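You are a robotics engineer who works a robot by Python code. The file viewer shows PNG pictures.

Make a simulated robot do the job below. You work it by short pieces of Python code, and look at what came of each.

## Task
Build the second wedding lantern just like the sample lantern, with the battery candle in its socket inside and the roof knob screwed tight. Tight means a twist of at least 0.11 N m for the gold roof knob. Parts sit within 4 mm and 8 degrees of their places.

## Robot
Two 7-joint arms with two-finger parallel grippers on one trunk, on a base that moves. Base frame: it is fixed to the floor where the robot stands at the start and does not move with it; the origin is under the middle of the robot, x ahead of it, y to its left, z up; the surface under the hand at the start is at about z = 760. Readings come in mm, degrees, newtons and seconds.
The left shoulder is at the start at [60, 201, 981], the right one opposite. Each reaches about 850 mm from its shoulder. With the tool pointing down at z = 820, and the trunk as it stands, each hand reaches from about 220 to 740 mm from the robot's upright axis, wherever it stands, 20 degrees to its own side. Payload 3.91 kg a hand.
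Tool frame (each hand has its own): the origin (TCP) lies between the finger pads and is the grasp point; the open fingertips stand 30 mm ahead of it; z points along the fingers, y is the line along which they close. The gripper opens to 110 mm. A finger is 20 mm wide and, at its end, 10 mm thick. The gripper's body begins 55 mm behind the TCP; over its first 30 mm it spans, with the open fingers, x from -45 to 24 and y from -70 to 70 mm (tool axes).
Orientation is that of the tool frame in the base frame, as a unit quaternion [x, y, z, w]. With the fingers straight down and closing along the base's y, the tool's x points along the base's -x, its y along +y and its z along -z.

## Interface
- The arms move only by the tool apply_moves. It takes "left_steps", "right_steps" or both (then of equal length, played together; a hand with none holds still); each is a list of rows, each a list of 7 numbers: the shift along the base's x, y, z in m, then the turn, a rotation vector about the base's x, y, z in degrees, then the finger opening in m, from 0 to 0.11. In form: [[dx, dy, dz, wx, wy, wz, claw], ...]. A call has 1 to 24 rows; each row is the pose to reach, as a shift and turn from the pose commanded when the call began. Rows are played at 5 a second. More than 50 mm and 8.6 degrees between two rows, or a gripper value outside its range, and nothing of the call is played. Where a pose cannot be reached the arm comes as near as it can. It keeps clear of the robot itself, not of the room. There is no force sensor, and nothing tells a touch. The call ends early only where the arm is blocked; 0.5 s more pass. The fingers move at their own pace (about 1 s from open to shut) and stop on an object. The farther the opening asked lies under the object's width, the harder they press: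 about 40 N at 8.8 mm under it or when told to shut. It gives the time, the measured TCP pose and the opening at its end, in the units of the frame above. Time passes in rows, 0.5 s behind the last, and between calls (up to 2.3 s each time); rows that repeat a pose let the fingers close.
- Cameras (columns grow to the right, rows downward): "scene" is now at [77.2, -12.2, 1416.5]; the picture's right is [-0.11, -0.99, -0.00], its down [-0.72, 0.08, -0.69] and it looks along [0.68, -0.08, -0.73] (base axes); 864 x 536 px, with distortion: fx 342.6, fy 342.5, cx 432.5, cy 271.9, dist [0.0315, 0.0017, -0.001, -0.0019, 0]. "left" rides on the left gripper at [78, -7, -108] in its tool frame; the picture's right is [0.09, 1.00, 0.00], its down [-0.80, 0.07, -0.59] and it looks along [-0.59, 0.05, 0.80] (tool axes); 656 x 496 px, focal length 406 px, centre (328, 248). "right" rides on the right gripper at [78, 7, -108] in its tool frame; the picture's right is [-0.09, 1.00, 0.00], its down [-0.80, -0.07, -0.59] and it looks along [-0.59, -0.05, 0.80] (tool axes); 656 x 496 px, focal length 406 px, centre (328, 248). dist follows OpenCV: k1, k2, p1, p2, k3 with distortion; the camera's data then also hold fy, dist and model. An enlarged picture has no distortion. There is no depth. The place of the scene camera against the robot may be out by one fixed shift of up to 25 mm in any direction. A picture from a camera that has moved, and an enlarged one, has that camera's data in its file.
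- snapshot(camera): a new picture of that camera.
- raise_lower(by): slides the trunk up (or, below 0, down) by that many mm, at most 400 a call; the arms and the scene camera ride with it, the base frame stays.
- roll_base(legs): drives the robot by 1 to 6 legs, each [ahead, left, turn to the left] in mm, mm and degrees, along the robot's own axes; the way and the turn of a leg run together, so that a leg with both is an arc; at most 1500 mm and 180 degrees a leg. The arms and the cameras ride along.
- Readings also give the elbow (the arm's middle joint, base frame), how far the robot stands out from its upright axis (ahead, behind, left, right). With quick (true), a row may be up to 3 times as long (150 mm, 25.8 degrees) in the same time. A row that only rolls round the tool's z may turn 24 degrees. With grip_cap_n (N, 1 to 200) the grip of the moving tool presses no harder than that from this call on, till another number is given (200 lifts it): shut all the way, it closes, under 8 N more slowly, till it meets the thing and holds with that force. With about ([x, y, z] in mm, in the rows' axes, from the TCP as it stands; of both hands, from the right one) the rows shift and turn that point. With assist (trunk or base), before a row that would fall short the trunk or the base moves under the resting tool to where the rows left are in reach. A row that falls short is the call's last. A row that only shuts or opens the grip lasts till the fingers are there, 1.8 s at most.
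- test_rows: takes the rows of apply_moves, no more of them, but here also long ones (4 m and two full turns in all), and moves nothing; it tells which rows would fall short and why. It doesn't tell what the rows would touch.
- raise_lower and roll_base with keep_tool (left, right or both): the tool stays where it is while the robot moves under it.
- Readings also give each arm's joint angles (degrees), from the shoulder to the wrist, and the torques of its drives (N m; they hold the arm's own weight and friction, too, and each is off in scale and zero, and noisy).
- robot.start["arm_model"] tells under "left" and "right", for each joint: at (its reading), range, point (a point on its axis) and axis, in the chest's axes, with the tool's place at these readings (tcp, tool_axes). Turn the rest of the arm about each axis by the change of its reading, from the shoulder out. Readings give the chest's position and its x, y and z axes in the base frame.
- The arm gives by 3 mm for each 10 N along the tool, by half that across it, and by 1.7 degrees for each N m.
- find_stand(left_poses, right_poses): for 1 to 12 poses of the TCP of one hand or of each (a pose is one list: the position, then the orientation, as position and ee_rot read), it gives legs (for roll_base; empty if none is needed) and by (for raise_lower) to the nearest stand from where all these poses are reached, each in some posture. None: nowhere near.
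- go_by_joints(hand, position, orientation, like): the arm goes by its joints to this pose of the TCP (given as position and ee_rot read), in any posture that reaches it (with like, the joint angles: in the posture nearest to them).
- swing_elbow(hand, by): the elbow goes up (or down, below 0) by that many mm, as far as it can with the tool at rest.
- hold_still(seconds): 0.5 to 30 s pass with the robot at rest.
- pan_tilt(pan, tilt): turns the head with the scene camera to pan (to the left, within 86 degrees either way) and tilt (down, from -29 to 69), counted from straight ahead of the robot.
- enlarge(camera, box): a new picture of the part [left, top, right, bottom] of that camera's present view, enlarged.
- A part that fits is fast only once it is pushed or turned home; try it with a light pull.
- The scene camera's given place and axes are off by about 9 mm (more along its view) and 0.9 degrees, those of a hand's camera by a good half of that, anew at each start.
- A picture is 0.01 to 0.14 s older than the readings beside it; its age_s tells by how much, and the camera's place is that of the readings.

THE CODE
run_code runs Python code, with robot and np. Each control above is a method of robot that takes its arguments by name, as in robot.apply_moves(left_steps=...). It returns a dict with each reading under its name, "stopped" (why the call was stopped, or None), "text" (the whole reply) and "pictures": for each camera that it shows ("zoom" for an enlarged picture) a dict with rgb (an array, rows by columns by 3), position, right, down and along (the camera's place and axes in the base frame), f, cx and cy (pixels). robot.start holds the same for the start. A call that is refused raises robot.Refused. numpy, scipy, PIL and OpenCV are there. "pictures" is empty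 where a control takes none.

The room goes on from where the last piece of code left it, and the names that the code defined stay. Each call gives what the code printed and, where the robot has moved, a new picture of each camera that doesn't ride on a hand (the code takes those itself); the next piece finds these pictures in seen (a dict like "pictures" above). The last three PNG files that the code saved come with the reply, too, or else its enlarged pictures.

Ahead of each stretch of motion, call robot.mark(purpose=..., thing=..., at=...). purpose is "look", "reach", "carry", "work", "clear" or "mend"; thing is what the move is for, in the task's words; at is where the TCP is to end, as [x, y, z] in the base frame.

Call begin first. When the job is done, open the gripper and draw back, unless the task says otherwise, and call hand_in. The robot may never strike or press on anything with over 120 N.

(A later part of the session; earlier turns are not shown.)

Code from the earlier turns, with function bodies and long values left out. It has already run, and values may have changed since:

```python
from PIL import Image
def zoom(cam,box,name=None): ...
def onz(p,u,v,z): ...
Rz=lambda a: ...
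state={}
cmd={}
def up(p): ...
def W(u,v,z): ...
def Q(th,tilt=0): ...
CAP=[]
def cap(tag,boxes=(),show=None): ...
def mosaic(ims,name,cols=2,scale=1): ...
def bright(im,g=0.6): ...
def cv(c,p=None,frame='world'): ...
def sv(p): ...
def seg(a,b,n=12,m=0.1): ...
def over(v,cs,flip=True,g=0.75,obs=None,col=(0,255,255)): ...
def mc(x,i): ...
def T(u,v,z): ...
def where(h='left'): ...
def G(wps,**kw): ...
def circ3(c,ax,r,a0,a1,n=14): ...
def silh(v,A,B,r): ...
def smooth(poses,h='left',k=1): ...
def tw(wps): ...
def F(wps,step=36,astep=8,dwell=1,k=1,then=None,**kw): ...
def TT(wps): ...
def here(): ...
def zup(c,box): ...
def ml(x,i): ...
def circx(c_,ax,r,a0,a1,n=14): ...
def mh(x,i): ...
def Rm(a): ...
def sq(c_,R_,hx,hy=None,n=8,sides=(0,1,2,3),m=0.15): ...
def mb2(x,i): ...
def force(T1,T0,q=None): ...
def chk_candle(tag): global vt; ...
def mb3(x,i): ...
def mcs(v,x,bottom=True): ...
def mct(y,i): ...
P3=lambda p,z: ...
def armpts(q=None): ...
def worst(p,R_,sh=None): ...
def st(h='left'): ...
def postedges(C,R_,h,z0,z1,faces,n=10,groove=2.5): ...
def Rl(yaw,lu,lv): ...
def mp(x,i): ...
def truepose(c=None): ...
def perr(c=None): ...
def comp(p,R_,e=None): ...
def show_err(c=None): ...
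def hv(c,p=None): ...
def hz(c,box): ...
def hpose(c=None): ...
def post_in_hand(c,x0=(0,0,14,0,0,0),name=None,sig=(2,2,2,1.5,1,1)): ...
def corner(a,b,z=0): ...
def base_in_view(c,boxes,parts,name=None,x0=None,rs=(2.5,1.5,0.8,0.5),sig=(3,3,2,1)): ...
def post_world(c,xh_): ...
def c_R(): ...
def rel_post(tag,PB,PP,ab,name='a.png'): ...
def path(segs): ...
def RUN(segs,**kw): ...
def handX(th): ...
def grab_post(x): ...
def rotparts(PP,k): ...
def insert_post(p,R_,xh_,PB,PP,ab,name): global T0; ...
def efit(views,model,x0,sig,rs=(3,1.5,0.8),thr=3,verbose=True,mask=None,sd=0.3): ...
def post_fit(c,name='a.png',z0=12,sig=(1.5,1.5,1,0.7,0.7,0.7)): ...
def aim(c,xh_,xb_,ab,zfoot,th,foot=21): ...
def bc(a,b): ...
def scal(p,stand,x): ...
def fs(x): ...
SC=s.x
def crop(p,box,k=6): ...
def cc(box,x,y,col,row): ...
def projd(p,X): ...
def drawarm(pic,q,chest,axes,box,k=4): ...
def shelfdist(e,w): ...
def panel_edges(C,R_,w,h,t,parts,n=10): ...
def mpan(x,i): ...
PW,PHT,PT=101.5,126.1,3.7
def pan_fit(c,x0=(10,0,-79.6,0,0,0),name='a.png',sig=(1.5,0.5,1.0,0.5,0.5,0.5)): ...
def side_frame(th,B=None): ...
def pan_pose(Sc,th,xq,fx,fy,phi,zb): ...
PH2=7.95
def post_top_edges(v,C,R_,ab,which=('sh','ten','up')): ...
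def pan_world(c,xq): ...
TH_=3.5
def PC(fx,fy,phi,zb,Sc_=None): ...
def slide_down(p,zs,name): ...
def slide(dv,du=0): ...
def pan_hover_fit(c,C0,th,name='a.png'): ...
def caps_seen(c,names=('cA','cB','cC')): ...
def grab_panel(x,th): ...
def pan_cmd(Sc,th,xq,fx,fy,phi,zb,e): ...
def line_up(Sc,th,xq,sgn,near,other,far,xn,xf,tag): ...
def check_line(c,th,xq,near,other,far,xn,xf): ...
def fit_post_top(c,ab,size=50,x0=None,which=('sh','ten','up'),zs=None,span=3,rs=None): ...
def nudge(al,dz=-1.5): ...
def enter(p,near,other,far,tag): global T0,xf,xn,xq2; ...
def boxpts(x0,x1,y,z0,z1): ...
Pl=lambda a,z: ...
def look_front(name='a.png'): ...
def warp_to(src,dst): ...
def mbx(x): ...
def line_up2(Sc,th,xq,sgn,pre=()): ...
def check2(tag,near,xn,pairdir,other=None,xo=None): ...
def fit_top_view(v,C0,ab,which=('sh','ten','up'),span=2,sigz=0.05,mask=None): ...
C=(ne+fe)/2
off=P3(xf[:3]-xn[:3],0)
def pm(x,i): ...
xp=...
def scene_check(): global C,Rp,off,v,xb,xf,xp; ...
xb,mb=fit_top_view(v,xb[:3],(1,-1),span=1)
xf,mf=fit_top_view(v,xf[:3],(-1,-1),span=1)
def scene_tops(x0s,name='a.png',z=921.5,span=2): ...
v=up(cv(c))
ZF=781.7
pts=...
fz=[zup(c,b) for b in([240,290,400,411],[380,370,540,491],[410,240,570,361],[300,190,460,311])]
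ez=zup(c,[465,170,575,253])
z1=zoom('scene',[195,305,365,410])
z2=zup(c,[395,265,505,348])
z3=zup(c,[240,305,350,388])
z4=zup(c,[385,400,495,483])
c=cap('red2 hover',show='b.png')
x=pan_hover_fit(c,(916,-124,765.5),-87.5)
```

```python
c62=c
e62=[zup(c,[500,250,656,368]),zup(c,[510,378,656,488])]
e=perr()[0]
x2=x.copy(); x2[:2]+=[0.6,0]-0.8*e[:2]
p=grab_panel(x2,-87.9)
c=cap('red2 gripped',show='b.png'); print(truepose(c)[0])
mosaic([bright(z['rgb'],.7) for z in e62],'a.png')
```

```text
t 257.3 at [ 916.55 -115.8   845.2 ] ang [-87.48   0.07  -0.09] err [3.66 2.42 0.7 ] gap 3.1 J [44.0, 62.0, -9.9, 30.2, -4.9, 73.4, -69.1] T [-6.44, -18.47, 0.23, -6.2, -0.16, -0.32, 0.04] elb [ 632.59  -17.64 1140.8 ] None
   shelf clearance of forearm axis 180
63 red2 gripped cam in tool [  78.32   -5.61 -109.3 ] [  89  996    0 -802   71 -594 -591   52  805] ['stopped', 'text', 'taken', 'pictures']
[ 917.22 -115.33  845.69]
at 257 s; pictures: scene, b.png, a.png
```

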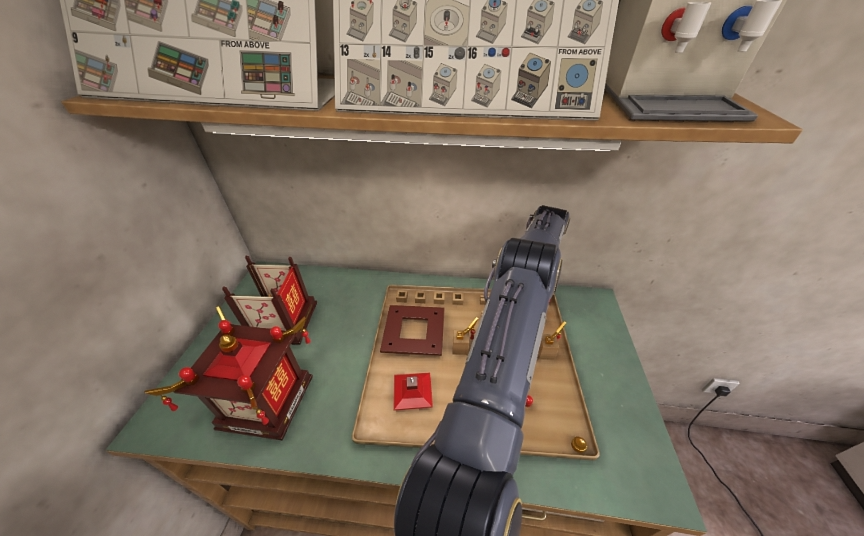

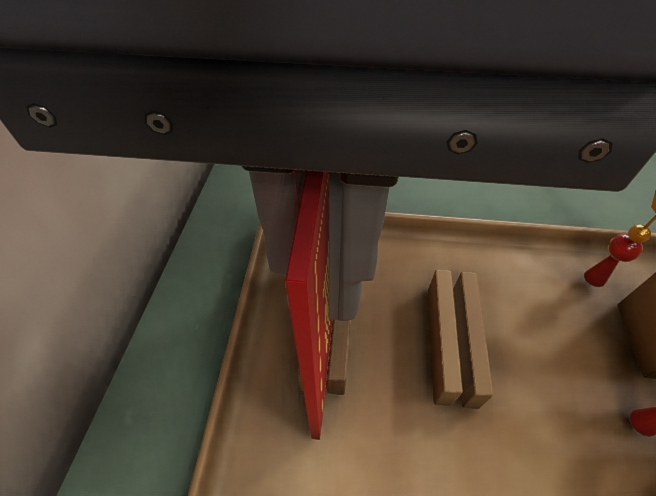

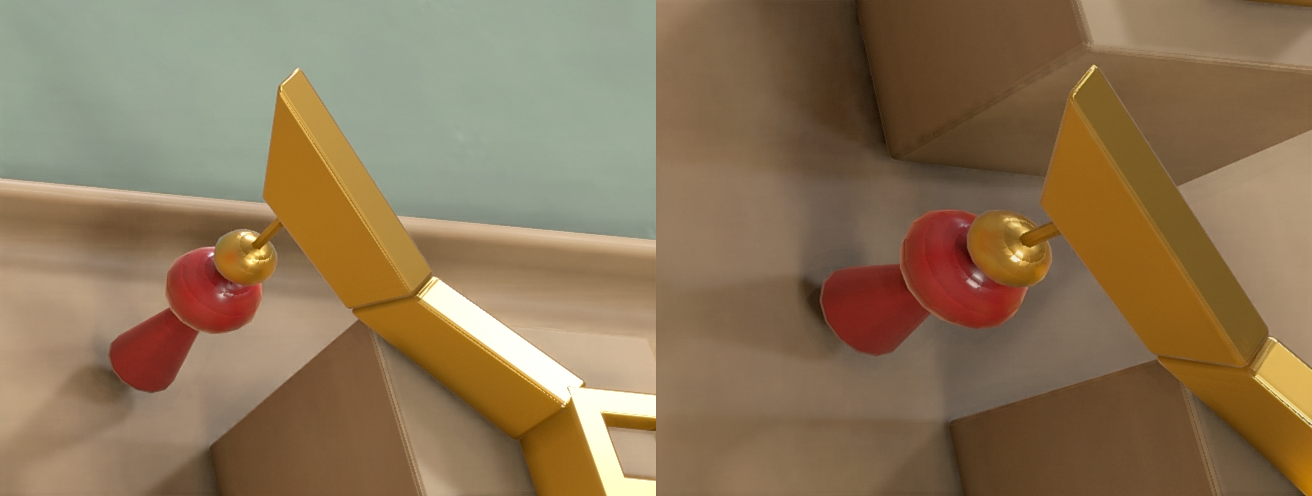

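```python
sh=np.array([317.,272,1063]); sh0=armpts()[0]
for p_ in((916,-114,900),(880,-40,950),(840,60,970),(790,185,985)): print(p_,worst(p_,Q(0),sh0))
for p_ in((790,386,985),(778,440,1008),(778,510,1008),(775,570,1008),(768,625,1008)): print(p_,worst(p_,Q(0),sh))
```

```text
(916, -114, 900) (628, 145)
(880, -40, 950) (581, 88)
(840, 60, 970) (535, 73)
(790, 185, 985) (503, 77)
(790, 386, 985) (503, 77)
(778, 440, 1008) (513, 64)
(778, 510, 1008) (540, 65)
(775, 570, 1008) (567, 68)
(768, 625, 1008) (592, 86)
at 257 s; pictures: none, as the robot has not moved
```

```python
p=here()
robot.mark(purpose='carry',thing='second red panel',at=list(W(768,624,1007)))
RUN([([(P3(p,868),None,None)],8,8,0,0),([(P3(p,905),None,None),((880,-40,945),Q(-60),None),((835,60,965),Q(-15),None),((786,190,990),Q(40),None)],34,8,1,1)])
slide(203)
c=cap('red2 carried',show='b.png'); xq=pan_fit(c,x0=(9,0,-80,0,0,0)); print(xq,perr())
```

```text
25 rows
t 263.0 at [788.37 193.62 991.3 ] ang [40.22  0.06  0.36] err [2.37 3.62 1.3 ] gap 3.0 J [51.8, 21.1, -37.0, 77.4, 11.5, 65.6, 17.8] T [-2.05, -12.36, -1.12, -4.98, -0.08, 0.07, 0.04] elb [ 526.84   85.46 1328.2 ] None
   shelf clearance of forearm axis 72
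base [112.33 242.89   0.  ] -86.9 None shoulder [ 320.2   275.39 1062.45]
t 265.0 at [792.17 395.79 990.9 ] ang [40.1   0.34  0.05] err [2.06 2.   0.9 ] gap 3.0 J [52.1, 21.2, -36.8, 77.4, 11.9, 65.7, 17.4] T [-1.97, -12.39, -0.99, -4.9, 0.12, 0.08, 0.05] elb [ 531.17  287.09 1322.9 ] None
   shelf clearance of forearm axis 71
64 red2 carried cam in tool [  75.92   -7.44 -109.16] [  85  996    0 -801   68 -595 -593   50  804] ['stopped', 'text', 'taken', 'pictures']
fit [  9.63   0.2  -79.9    0.08   0.04   0.02] n 98 inl 1.00 med 0.01
[  9.63   0.2  -79.9    0.08   0.04   0.02] (array([2.87, 2.31, 1.35]), Rotation.from_matrix(array([[ 1.  ,  0.  ,  0.01],
                            [-0.  ,  1.  ,  0.  ],
                            [-0.01, -0.  ,  1.  ]])))
at 265 s; pictures: scene, b.png, a.png
```

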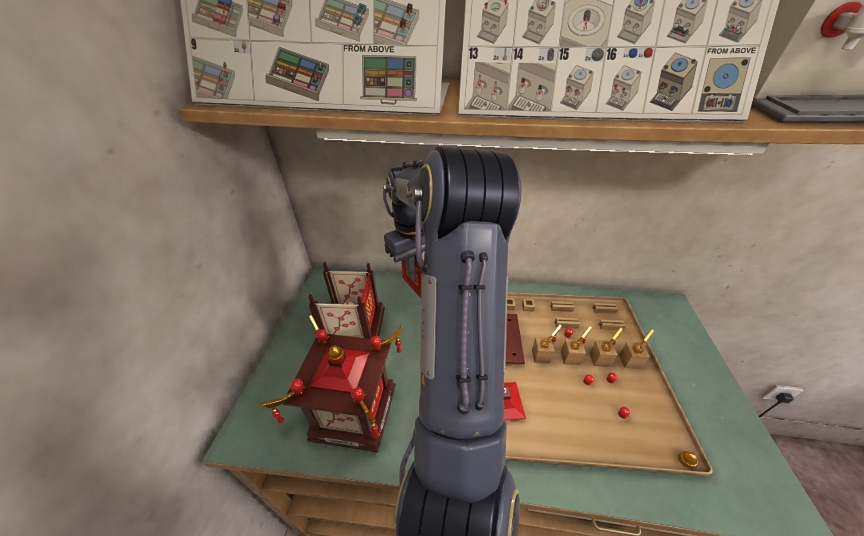

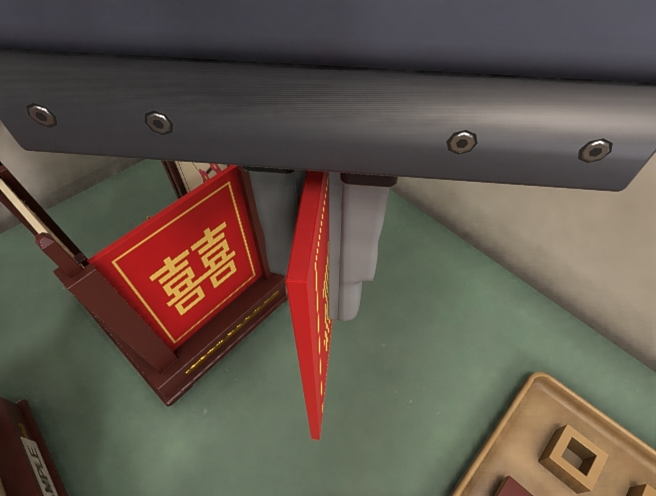

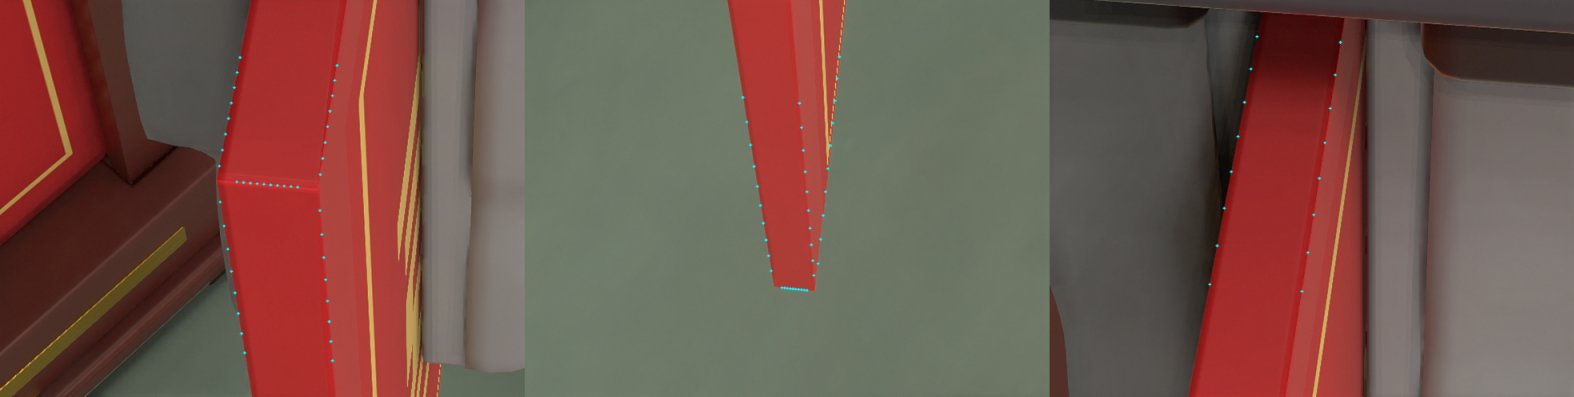

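```python
RUN([([((781,432,1007.5),Q(52),None),((777.5,470,1007.5),None,None)],22,6,1,0),([((777,506,1007.5),None,None),((774,556,1007.5),Q(46),None),((768,590,1007),Q(16),None)],14,5,1,1)])
c=cap('red2 inside',show='b.png'); print(perr())
xn,i1=fit_post_top(c,(-1,1),x0=(722.5,623,921),span=2); xo,i2=fit_post_top(c,(1,1),x0=(835.5,630,921),span=2)
mosaic([i1,i2],'a.png')
```

```text
22 rows
t 269.4 at [ 771.67  591.36 1008.2 ] ang [15.73  0.25  0.33] err [3.67 1.36 1.2 ] gap 3.0 J [85.5, 30.5, -31.5, 56.2, 22.6, 78.3, -30.7] T [0.06, -15.64, -1.98, -4.91, -0.11, -0.01, 0.09] elb [ 562.02  368.57 1280.  ] None
   shelf clearance of forearm axis 72
65 red2 inside cam in tool [  76.58   -6.16 -109.11] [  87  996    2 -802   71 -593 -591   50  805] ['stopped', 'text', 'taken', 'pictures']
(array([4.  , 1.81, 1.6 ]), Rotation.from_matrix(array([[ 1.  ,  0.01,  0.01],
                            [-0.01,  1.  , -0.01],
                            [-0.01,  0.01,  1.  ]])))
post (-1, 1) [721.51 623.46 921.73   2.89] off nominal [-3.87  1.22] inliers 37
post (1, 1) [835.21 628.65 921.55   2.66] off nominal [-0.04  1.03] inliers 17
at 269 s; pictures: scene, b.png, a.png
```

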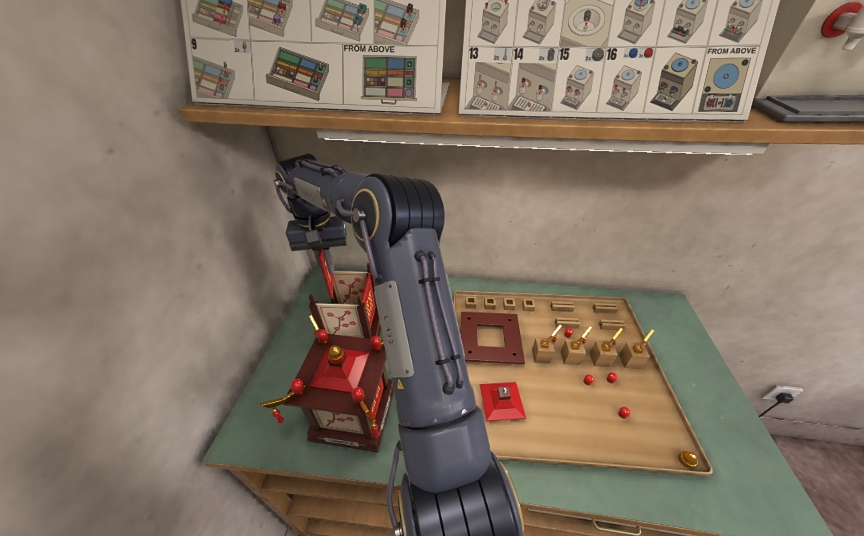

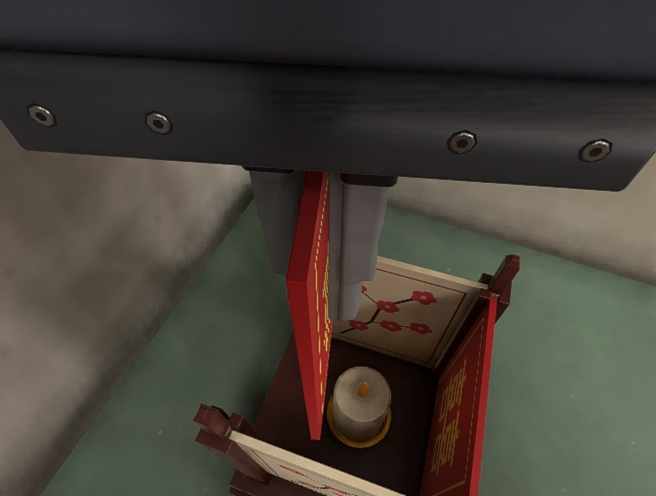

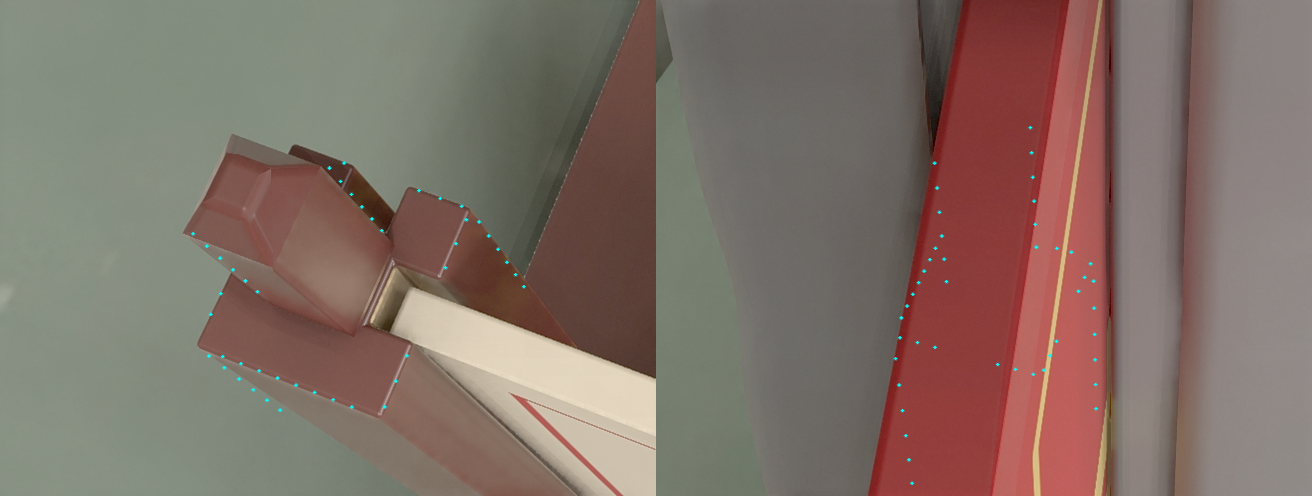

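```python
th=3.2; X,Y=side_frame(th); SP=112.8
Sc=P3(xn[:3]+SP/2*X,0)
line_up2(Sc,th,xq,-1)
c=cap('red2 in line',show='b.png')
xn,i1=fit_post_top(c,(-1,1),x0=xn,span=2); xo,i2=fit_post_top(c,(1,-1),x0=(841,519.5,921),span=2)
ne,fe,Rp=pan_world(c,xq); fp=xn[:3]+SP*X
al=((ne-xn[:3])@X,(ne-xn[:3])@Y,(fp-fe)@X,(fe-fp)@Y); print(al,ne[2]-xn[2],Rp[:2,2]*57.3)
mosaic([i1,i2],'a.png')
v=scal(zoom('scene',[298,268,370,313]),1,SC); Image.fromarray(bright(v['rgb'],.55)).save('c.png')
```

```text
t 272.1 at [ 768.26  626.29 1006.2 ] ang [3.27 0.02 0.11] err [4.05 2.25 0.51] gap 3.0 J [92.3, 33.8, -28.5, 50.0, 23.7, 80.7, -45.5] T [1.23, -16.63, -2.01, -5.27, 0.05, 0.13, 0.13] elb [ 563.02  391.91 1261.  ] None
   shelf clearance of forearm axis 86
66 red2 in line cam in tool [  77.85   -6.77 -109.19] [  87  996   -1 -800   69 -596 -594   53  803] ['stopped', 'text', 'taken', 'pictures']
post (-1, 1) [721.33 622.12 922.6    2.68] off nominal [-4.05 -0.13] inliers 46
post (1, -1) [841.81 518.   920.95   2.83] off nominal [1.19 0.24] inliers 38
(np.float64(5.8246971921472985), np.float64(1.9753565811479354), np.float64(5.475637571927498), np.float64(2.2149901646517263)) 4.2501902991069755 [ 0.07 -0.12]
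at 272 s; pictures: scene, b.png, a.png, c.png
```

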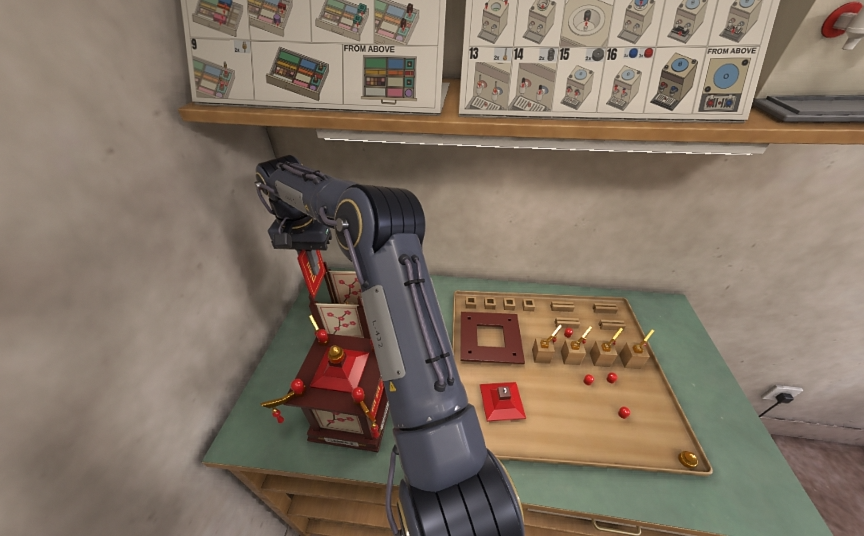

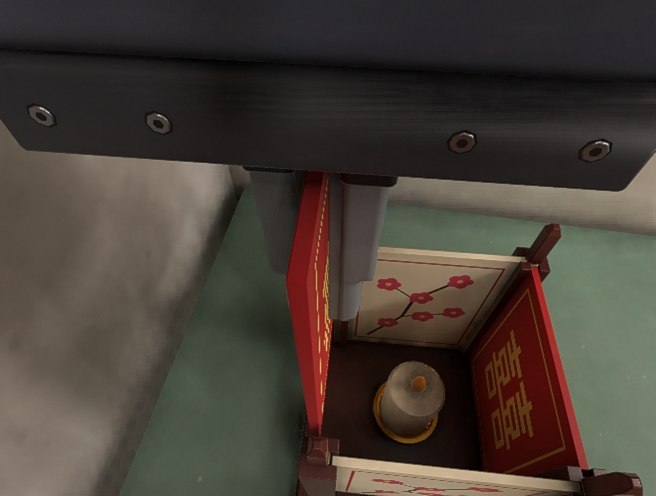

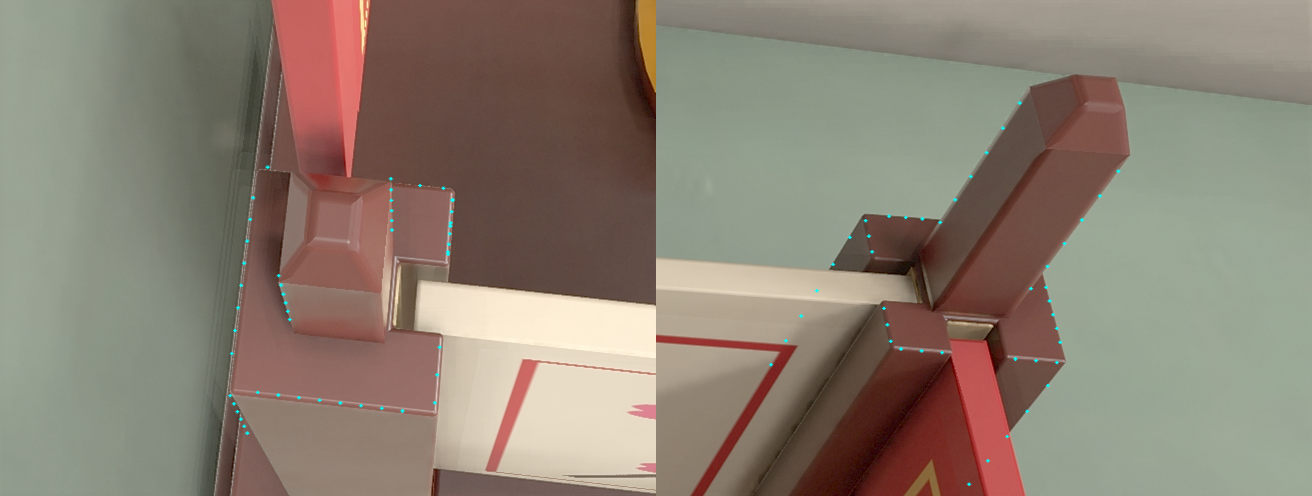

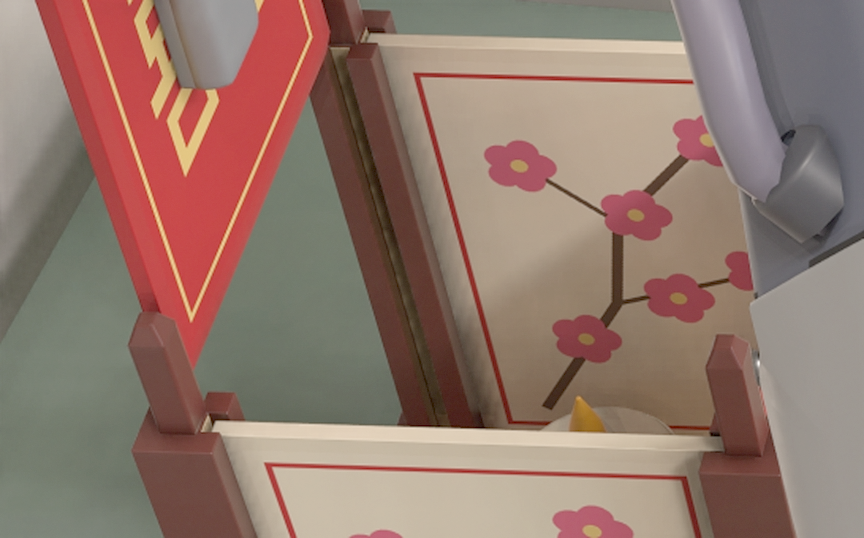

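```python
def scene_check(box=(290,258,350,318),near=(-1,1),far=(1,1),first=False):
    global v,xb,xf,xp,C,Rp,off
    v=scal(zoom('scene',list(box)),1,SC)
    xb,mb=fit_top_view(v,xb[:3],far,span=3 if first else 1); xf,mf=fit_top_view(v,xf[:3],near,span=3 if first else 1)
    ne,fe,Rp=pan_world(CAP[-1],xq); C=(ne+fe)/2; off=P3(xf[:3]-xn[:3],0)
    xp=efit([v],pm,[0,0,0,0],[0.3,2,0.05,1],rs=(1.2,0.8,0.5),thr=0.8)
    R_=Rm(xp[3])@Rp; n_=C+off+xp[:3]+R_@[-PW/2,0,0]; f_=C+off+xp[:3]+R_@[PW/2,0,0]
    d=(xb-xf)[:2]; print('posts',np.linalg.norm(d),np.degrees(np.arctan2(d[1],d[0])),'near across',(n_-xf[:3])@Y,'far across',(f_-xb[:3])@Y)
    mosaic([over(v,mb+mf+pm(xp,0),False,.55)],'c.png',cols=1,scale=1.4)
xb=np.array([836,631.5,921.5,3.2]); xf=np.array([723.4,625.3,921.5,3.2])
scene_check(first=True)
```

```text
(1, 1) (np.float64(31.0), array([832.89, 629.42, 921.5 ,   3.25]))
(-1, 1) (np.float64(34.0), array([723.  , 624.66, 921.5 ,   3.26]))
fit [-0.19 -0.75 -0.01 -0.08] n 38 inl 0.79 med 0.03
posts 109.9970284317735 2.4821690547975934 near across 1.3135334559483203 far across 2.785058921911043
at 272 s; pictures: c.png
```

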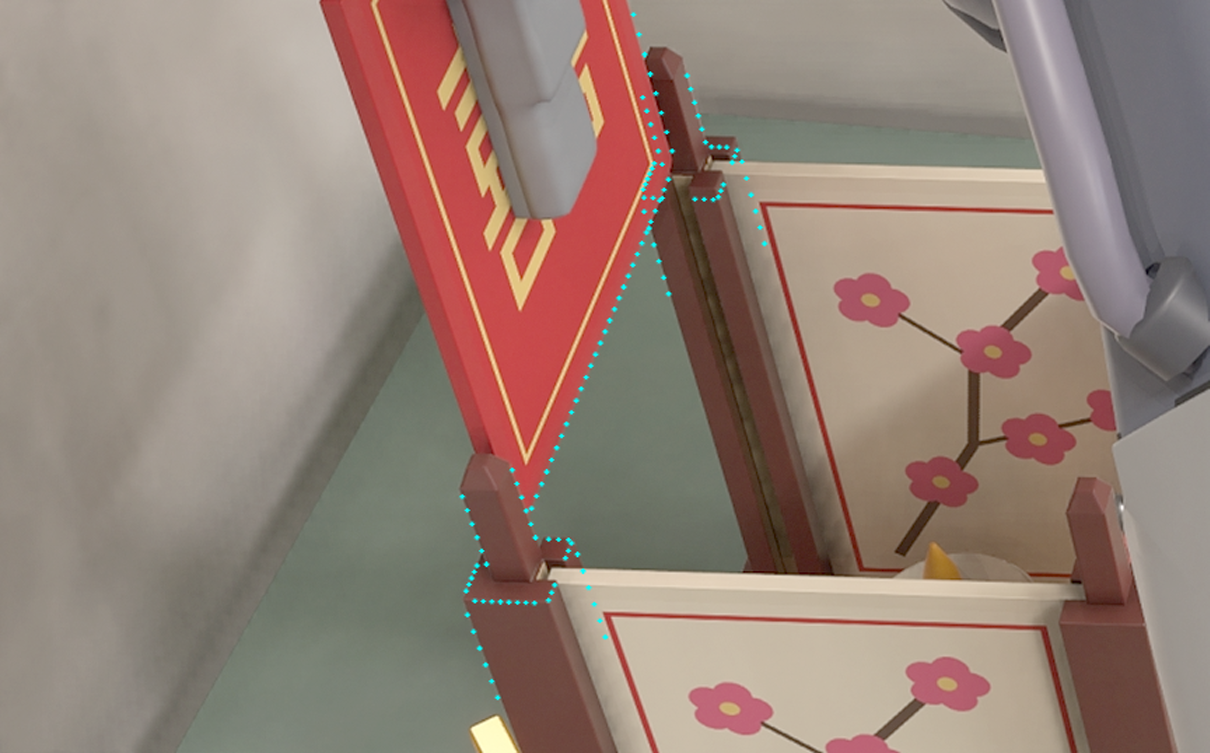

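```python
def fit_far(v,x0):
    x0=np.array(x0[:3],float); Rr=Rm(3.1); h=PH2; g=2.55
    def m(x,i):
        P_=lambda a,b,z:np.array(x[:3])+Rr@[a,b,z]
        return [seg(P_(-h,-h,0),P_(-h,-g,0),5),seg(P_(-h,-h,0),P_(-g,-h,0),5),seg(P_(h,-h,0),P_(h,-g-1,0),5),seg(P_(g,-h,0),P_(h,-h,0),4),seg(P_(-g,-h,0),P_(-g,-g-0.5,0),4),seg(P_(TH_,-TH_,3),P_(TH_,-TH_,22),8),seg(P_(-h,-g,-1),P_(-h,-g,-20),8),seg(P_(-h,-h,-1),P_(-h,-h,-20),8)]
    x=efit([v],m,x0,[2,2,0.05],rs=(1,0.6,0.4),thr=0.7); return x,m(x,0)
def scene_check(box=(290,258,350,318),near=(-1,1)):
    global v,xb,xf,xp,C,Rp,off
    v=scal(zoom('scene',list(box)),1,SC)
    xb,mb=fit_far(v,xb); xf,mf=fit_top_view(v,xf[:3],near,span=0.5)
    ne,fe,Rp=pan_world(CAP[-1],xq); C=(ne+fe)/2; off=P3(xf[:3]-xn[:3],0)
    xp=efit([v],pm,[0,0,0,0],[0.3,2,0.05,1],rs=(1.2,0.8,0.5),thr=0.8)
    R_=Rm(xp[3])@Rp; n_=C+off+xp[:3]+R_@[-PW/2,0,0]; f_=C+off+xp[:3]+R_@[PW/2,0,0]
    d=(xb[:2]-xf[:2]); print('posts',np.linalg.norm(d),np.degrees(np.arctan2(d[1],d[0])),'near across',(n_-xf[:3])@Y,'far across',(f_-xb[:3])@Y)
    mosaic([over(v,mb+mf+pm(xp,0),False,.55)],'c.png',cols=1,scale=1.7)
xb=np.array([835.6,630.9,921.5]); scene_check()
```

```text
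fit [836.13 631.06 921.5 ] n 47 inl 0.91 med 0.10
(-1, 1) (np.float64(34.0), array([723.2 , 624.76, 921.5 ,   3.3 ]))
fit [-0.14 -0.84 -0.   -0.1 ] n 38 inl 0.82 med 0.04
posts 113.10305532912956 3.1939890238988893 near across 1.2286286243512274 far across 1.3032846592685068
at 272 s; pictures: c.png
```

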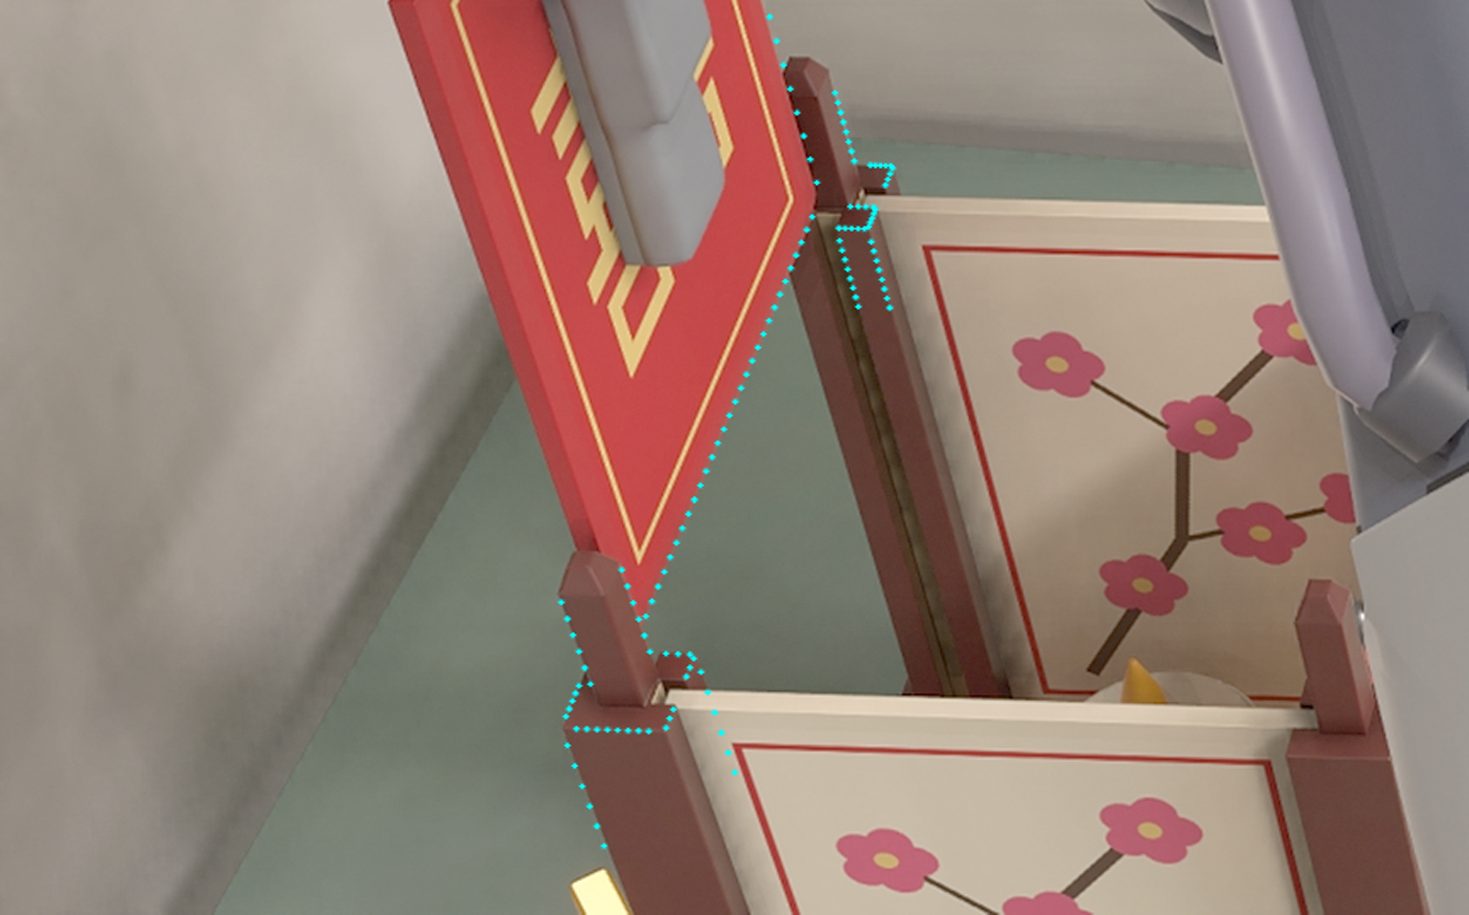

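```python
SP=113.1
p=here()-1.8*Y+[0,0,-1.0]
G([(p,None,None,3),(None,None,None)])
def hand_check(tag):
    global c,xn,al
    c=cap(tag); xn,i1=fit_post_top(c,(-1,1),x0=xn,span=2)
    ne,fe,Rp=pan_world(c,xq); fp=xn[:3]+SP*X
    al=((ne-xn[:3])@X,(ne-xn[:3])@Y,(fp-fe)@X,(fe-fp)@Y); print(np.round(al,2),'h',ne[2]-xn[2],'foot z',ne[2],Rp[:2,2]*57.3); mosaic([i1],'a.png',cols=1)
hand_check('red2 nudged'); scene_check()
```

```text
t 272.6 at [ 767.94  625.2  1004.9 ] ang [ 3.27 -0.09  0.13] err [3.63 2.96 0.21] gap 3.0 J [92.0, 33.7, -28.6, 50.5, 23.5, 80.3, -45.4] T [0.63, -16.62, -2.21, -4.89, -0.1, 0.01, 0.14] elb [ 564.58  394.48 1262.3 ] None
   shelf clearance of forearm axis 86
67 red2 nudged cam in tool [  76.97   -6.52 -109.74] [  89  996   -3 -802   70 -594 -591   55  805] ['stopped', 'text', 'taken', 'pictures']
post (-1, 1) [721.15 622.44 921.91   2.56] off nominal [-4.23  0.19] inliers 48
[6.01 0.82 5.59 1.14] h 3.843400651768661 foot z 925.7543313094042 [ 0.04 -0.19]
fit [836.13 630.96 921.5 ] n 47 inl 0.91 med 0.10
(-1, 1) (np.float64(34.0), array([723.21, 624.63, 921.5 ,   3.31]))
fit [-0.33 -0.59 -0.01 -0.07] n 38 inl 0.95 med 0.06
posts 113.09424464070514 3.210845983020026 near across 0.3123034729468646 far across 0.48588468589214984
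at 273 s; pictures: scene, a.png, c.png
```

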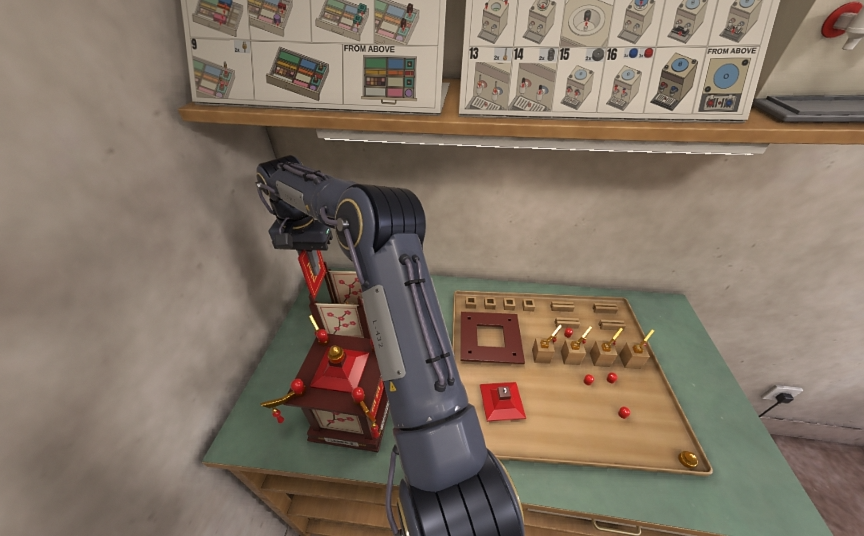

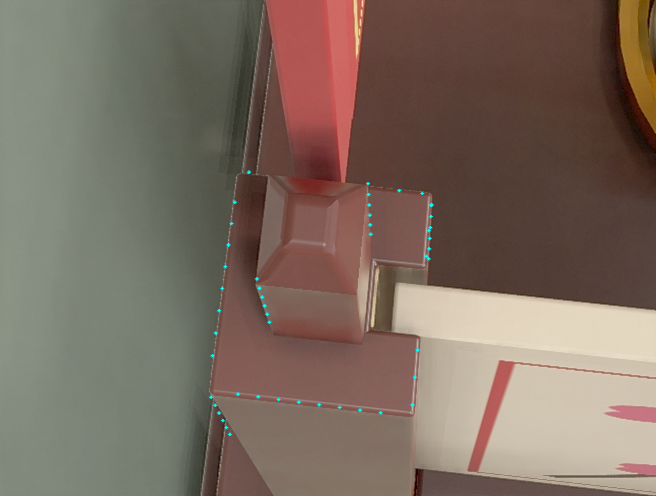

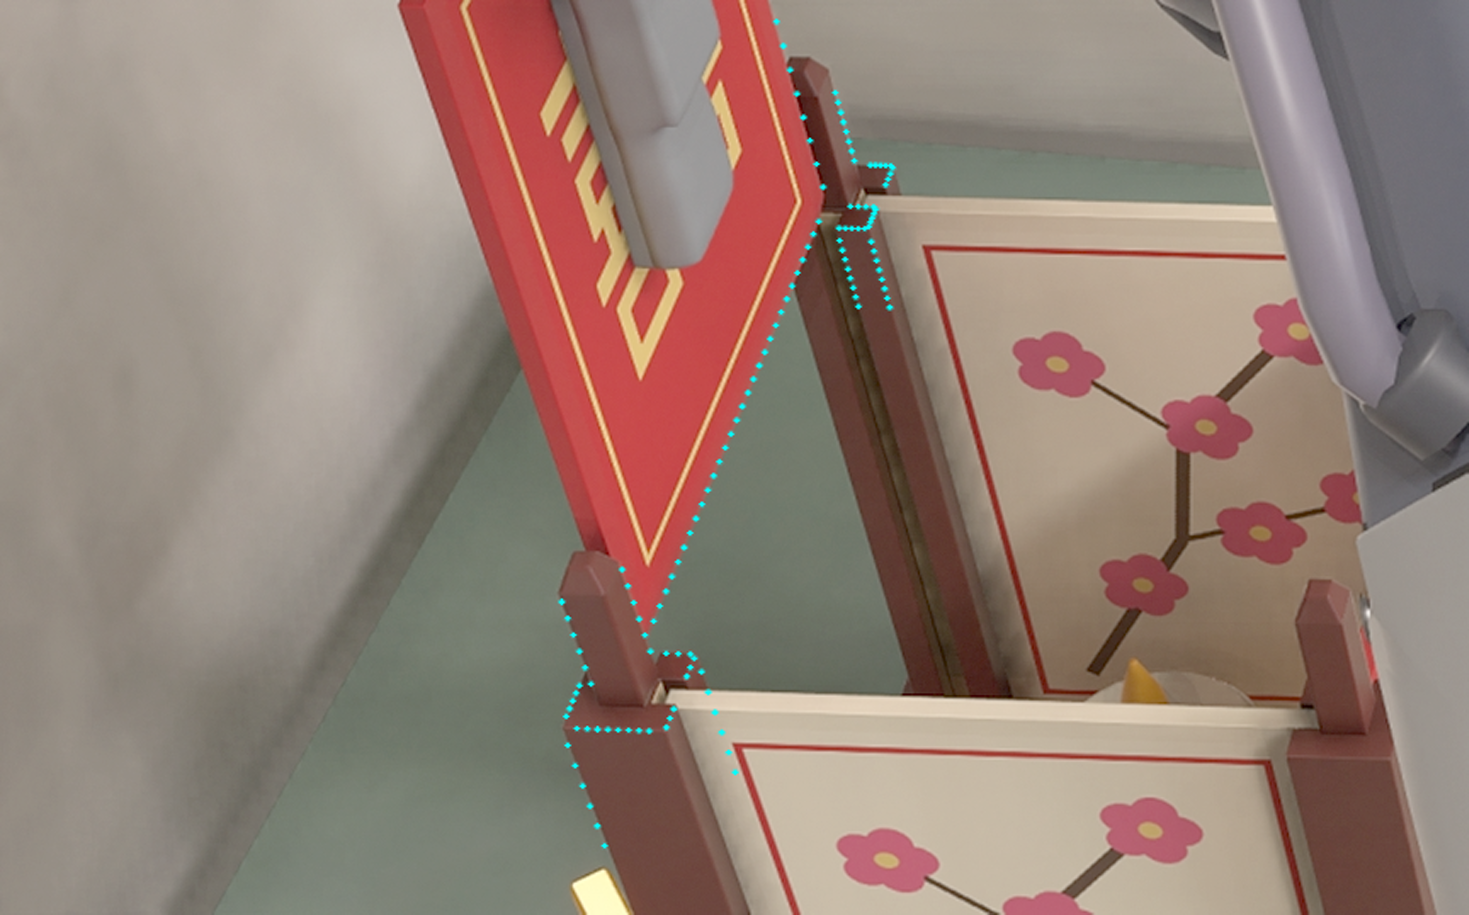

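```python
p=here()-0.55*Y+[0,0,-2.0]
G([(p,Rz(-0.1)*cmd['left'][1],None,3),(None,None,None)])
hand_check('red2 nudged2'); scene_check()
```

```text
t 273.1 at [ 769.09  626.09 1004.3 ] ang [3.27 0.02 0.11] err [4.75 4.4  1.61] gap 3.0 J [92.0, 33.8, -28.5, 50.6, 23.6, 80.1, -45.4] T [0.62, -16.36, -1.92, -4.82, 0.05, -0.01, 0.05] elb [ 564.58  394.48 1262.3 ] None
   shelf clearance of forearm axis 87
68 red2 nudged2 cam in tool [  78.57   -8.39 -107.79] [  88  996   -1 -802   70 -593 -591   53  805] ['stopped', 'text', 'taken', 'pictures']
post (-1, 1) [721.22 622.71 921.19   2.64] off nominal [-4.16  0.46] inliers 48
[6.15 0.29 5.45 0.55] h 3.0627426813078955 foot z 924.2545443245906 [ 0.16 -0.11]
fit [836.05 631.01 921.5 ] n 47 inl 0.89 med 0.08
(-1, 1) (np.float64(35.0), array([723.37, 624.78, 921.5 ,   3.28]))
fit [-0.25 -0.41 -0.01  0.  ] n 38 inl 1.00 med 0.04
posts 112.85012587270859 3.1665574251286497 near across -0.11348102433539496 far across 0.22189958733362244
at 273 s; pictures: scene, a.png, c.png
```

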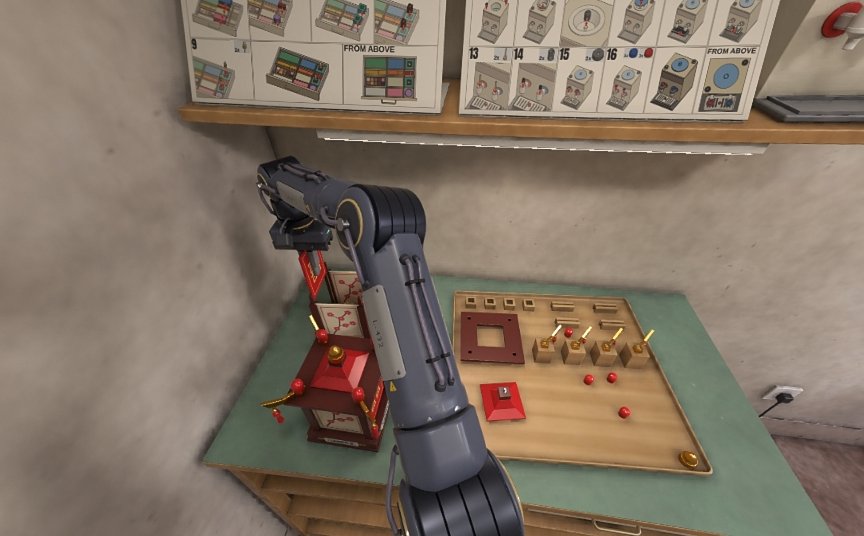

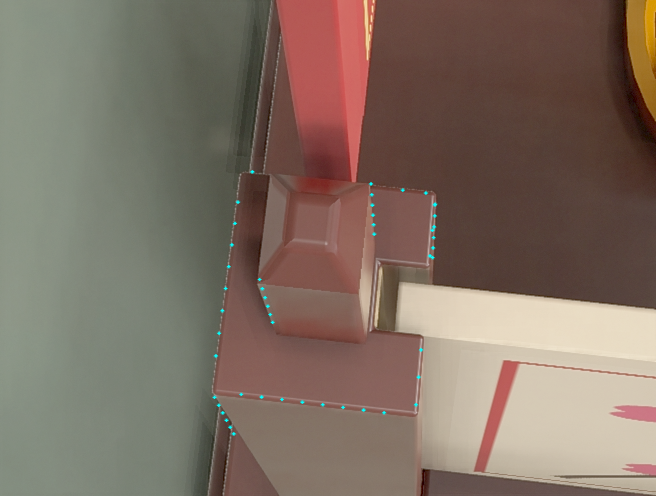

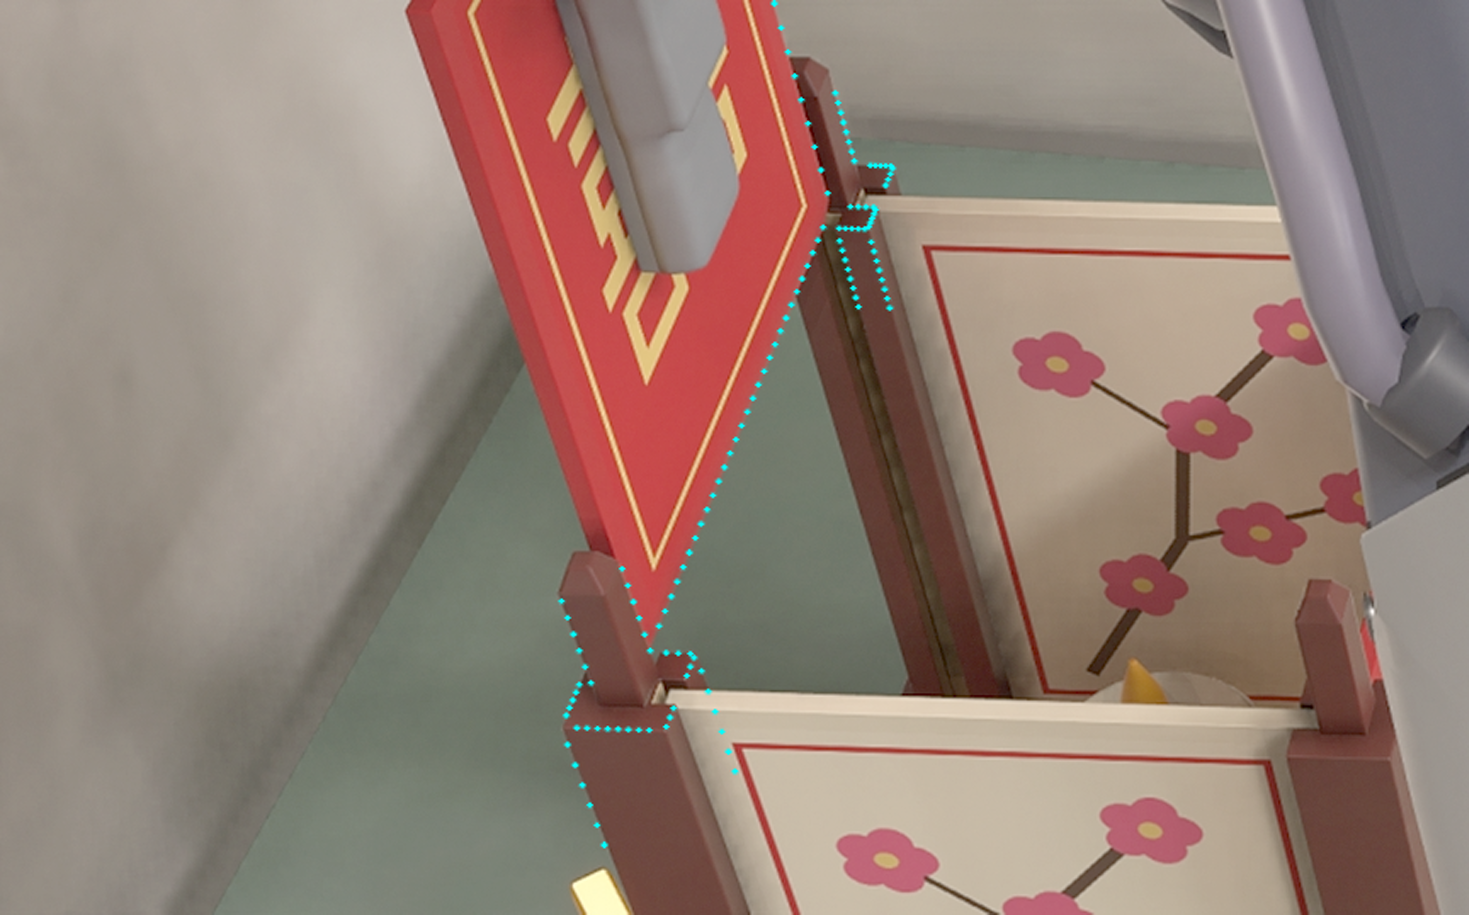

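```python
T0=np.array(state['left_joint torques'])
p=here()-0.3*X-0.05*Y
G([(P3(p,here()[2]-13),None,None,2.2)])
print(force(state['left_joint torques'],T0))
hand_check('red2 entered'); scene_check()
```

```text
t 274.6 at [768.16 622.49 990.5 ] ang [3.27 0.02 0.11] err [4.12 0.86 0.81] gap 3.0 J [91.6, 34.2, -28.4, 52.5, 23.6, 78.0, -45.7] T [0.65, -16.9, -1.93, -4.84, 0.05, 0.03, 0.06] elb [ 567.51  393.07 1261.7 ] None
   shelf clearance of forearm axis 96
[-0.47 -0.44  0.97]
69 red2 entered cam in tool [  76.78   -4.31 -108.28] [  89  996   -1 -801   71 -594 -592   53  804] ['stopped', 'text', 'taken', 'pictures']
post (-1, 1) [722.08 621.95 920.96   2.88] off nominal [-3.29 -0.29] inliers 49
[ 5.16 -0.44  6.44 -0.12] h -10.262252229562932 foot z 910.7023732484489 [ 0.13 -0.1 ]
fit [835.95 630.58 921.5 ] n 46 inl 1.00 med 0.11
(-1, 1) (np.float64(37.0), array([723.54, 624.53, 921.5 ,   3.3 ]))
fit [-0.17 -0.37 -0.   -0.12] n 41 inl 0.93 med 0.03
posts 112.57705196277114 3.08032153775875 near across -0.6886606587704809 far across -0.35522252902075707
at 275 s; pictures: scene, a.png, c.png
```

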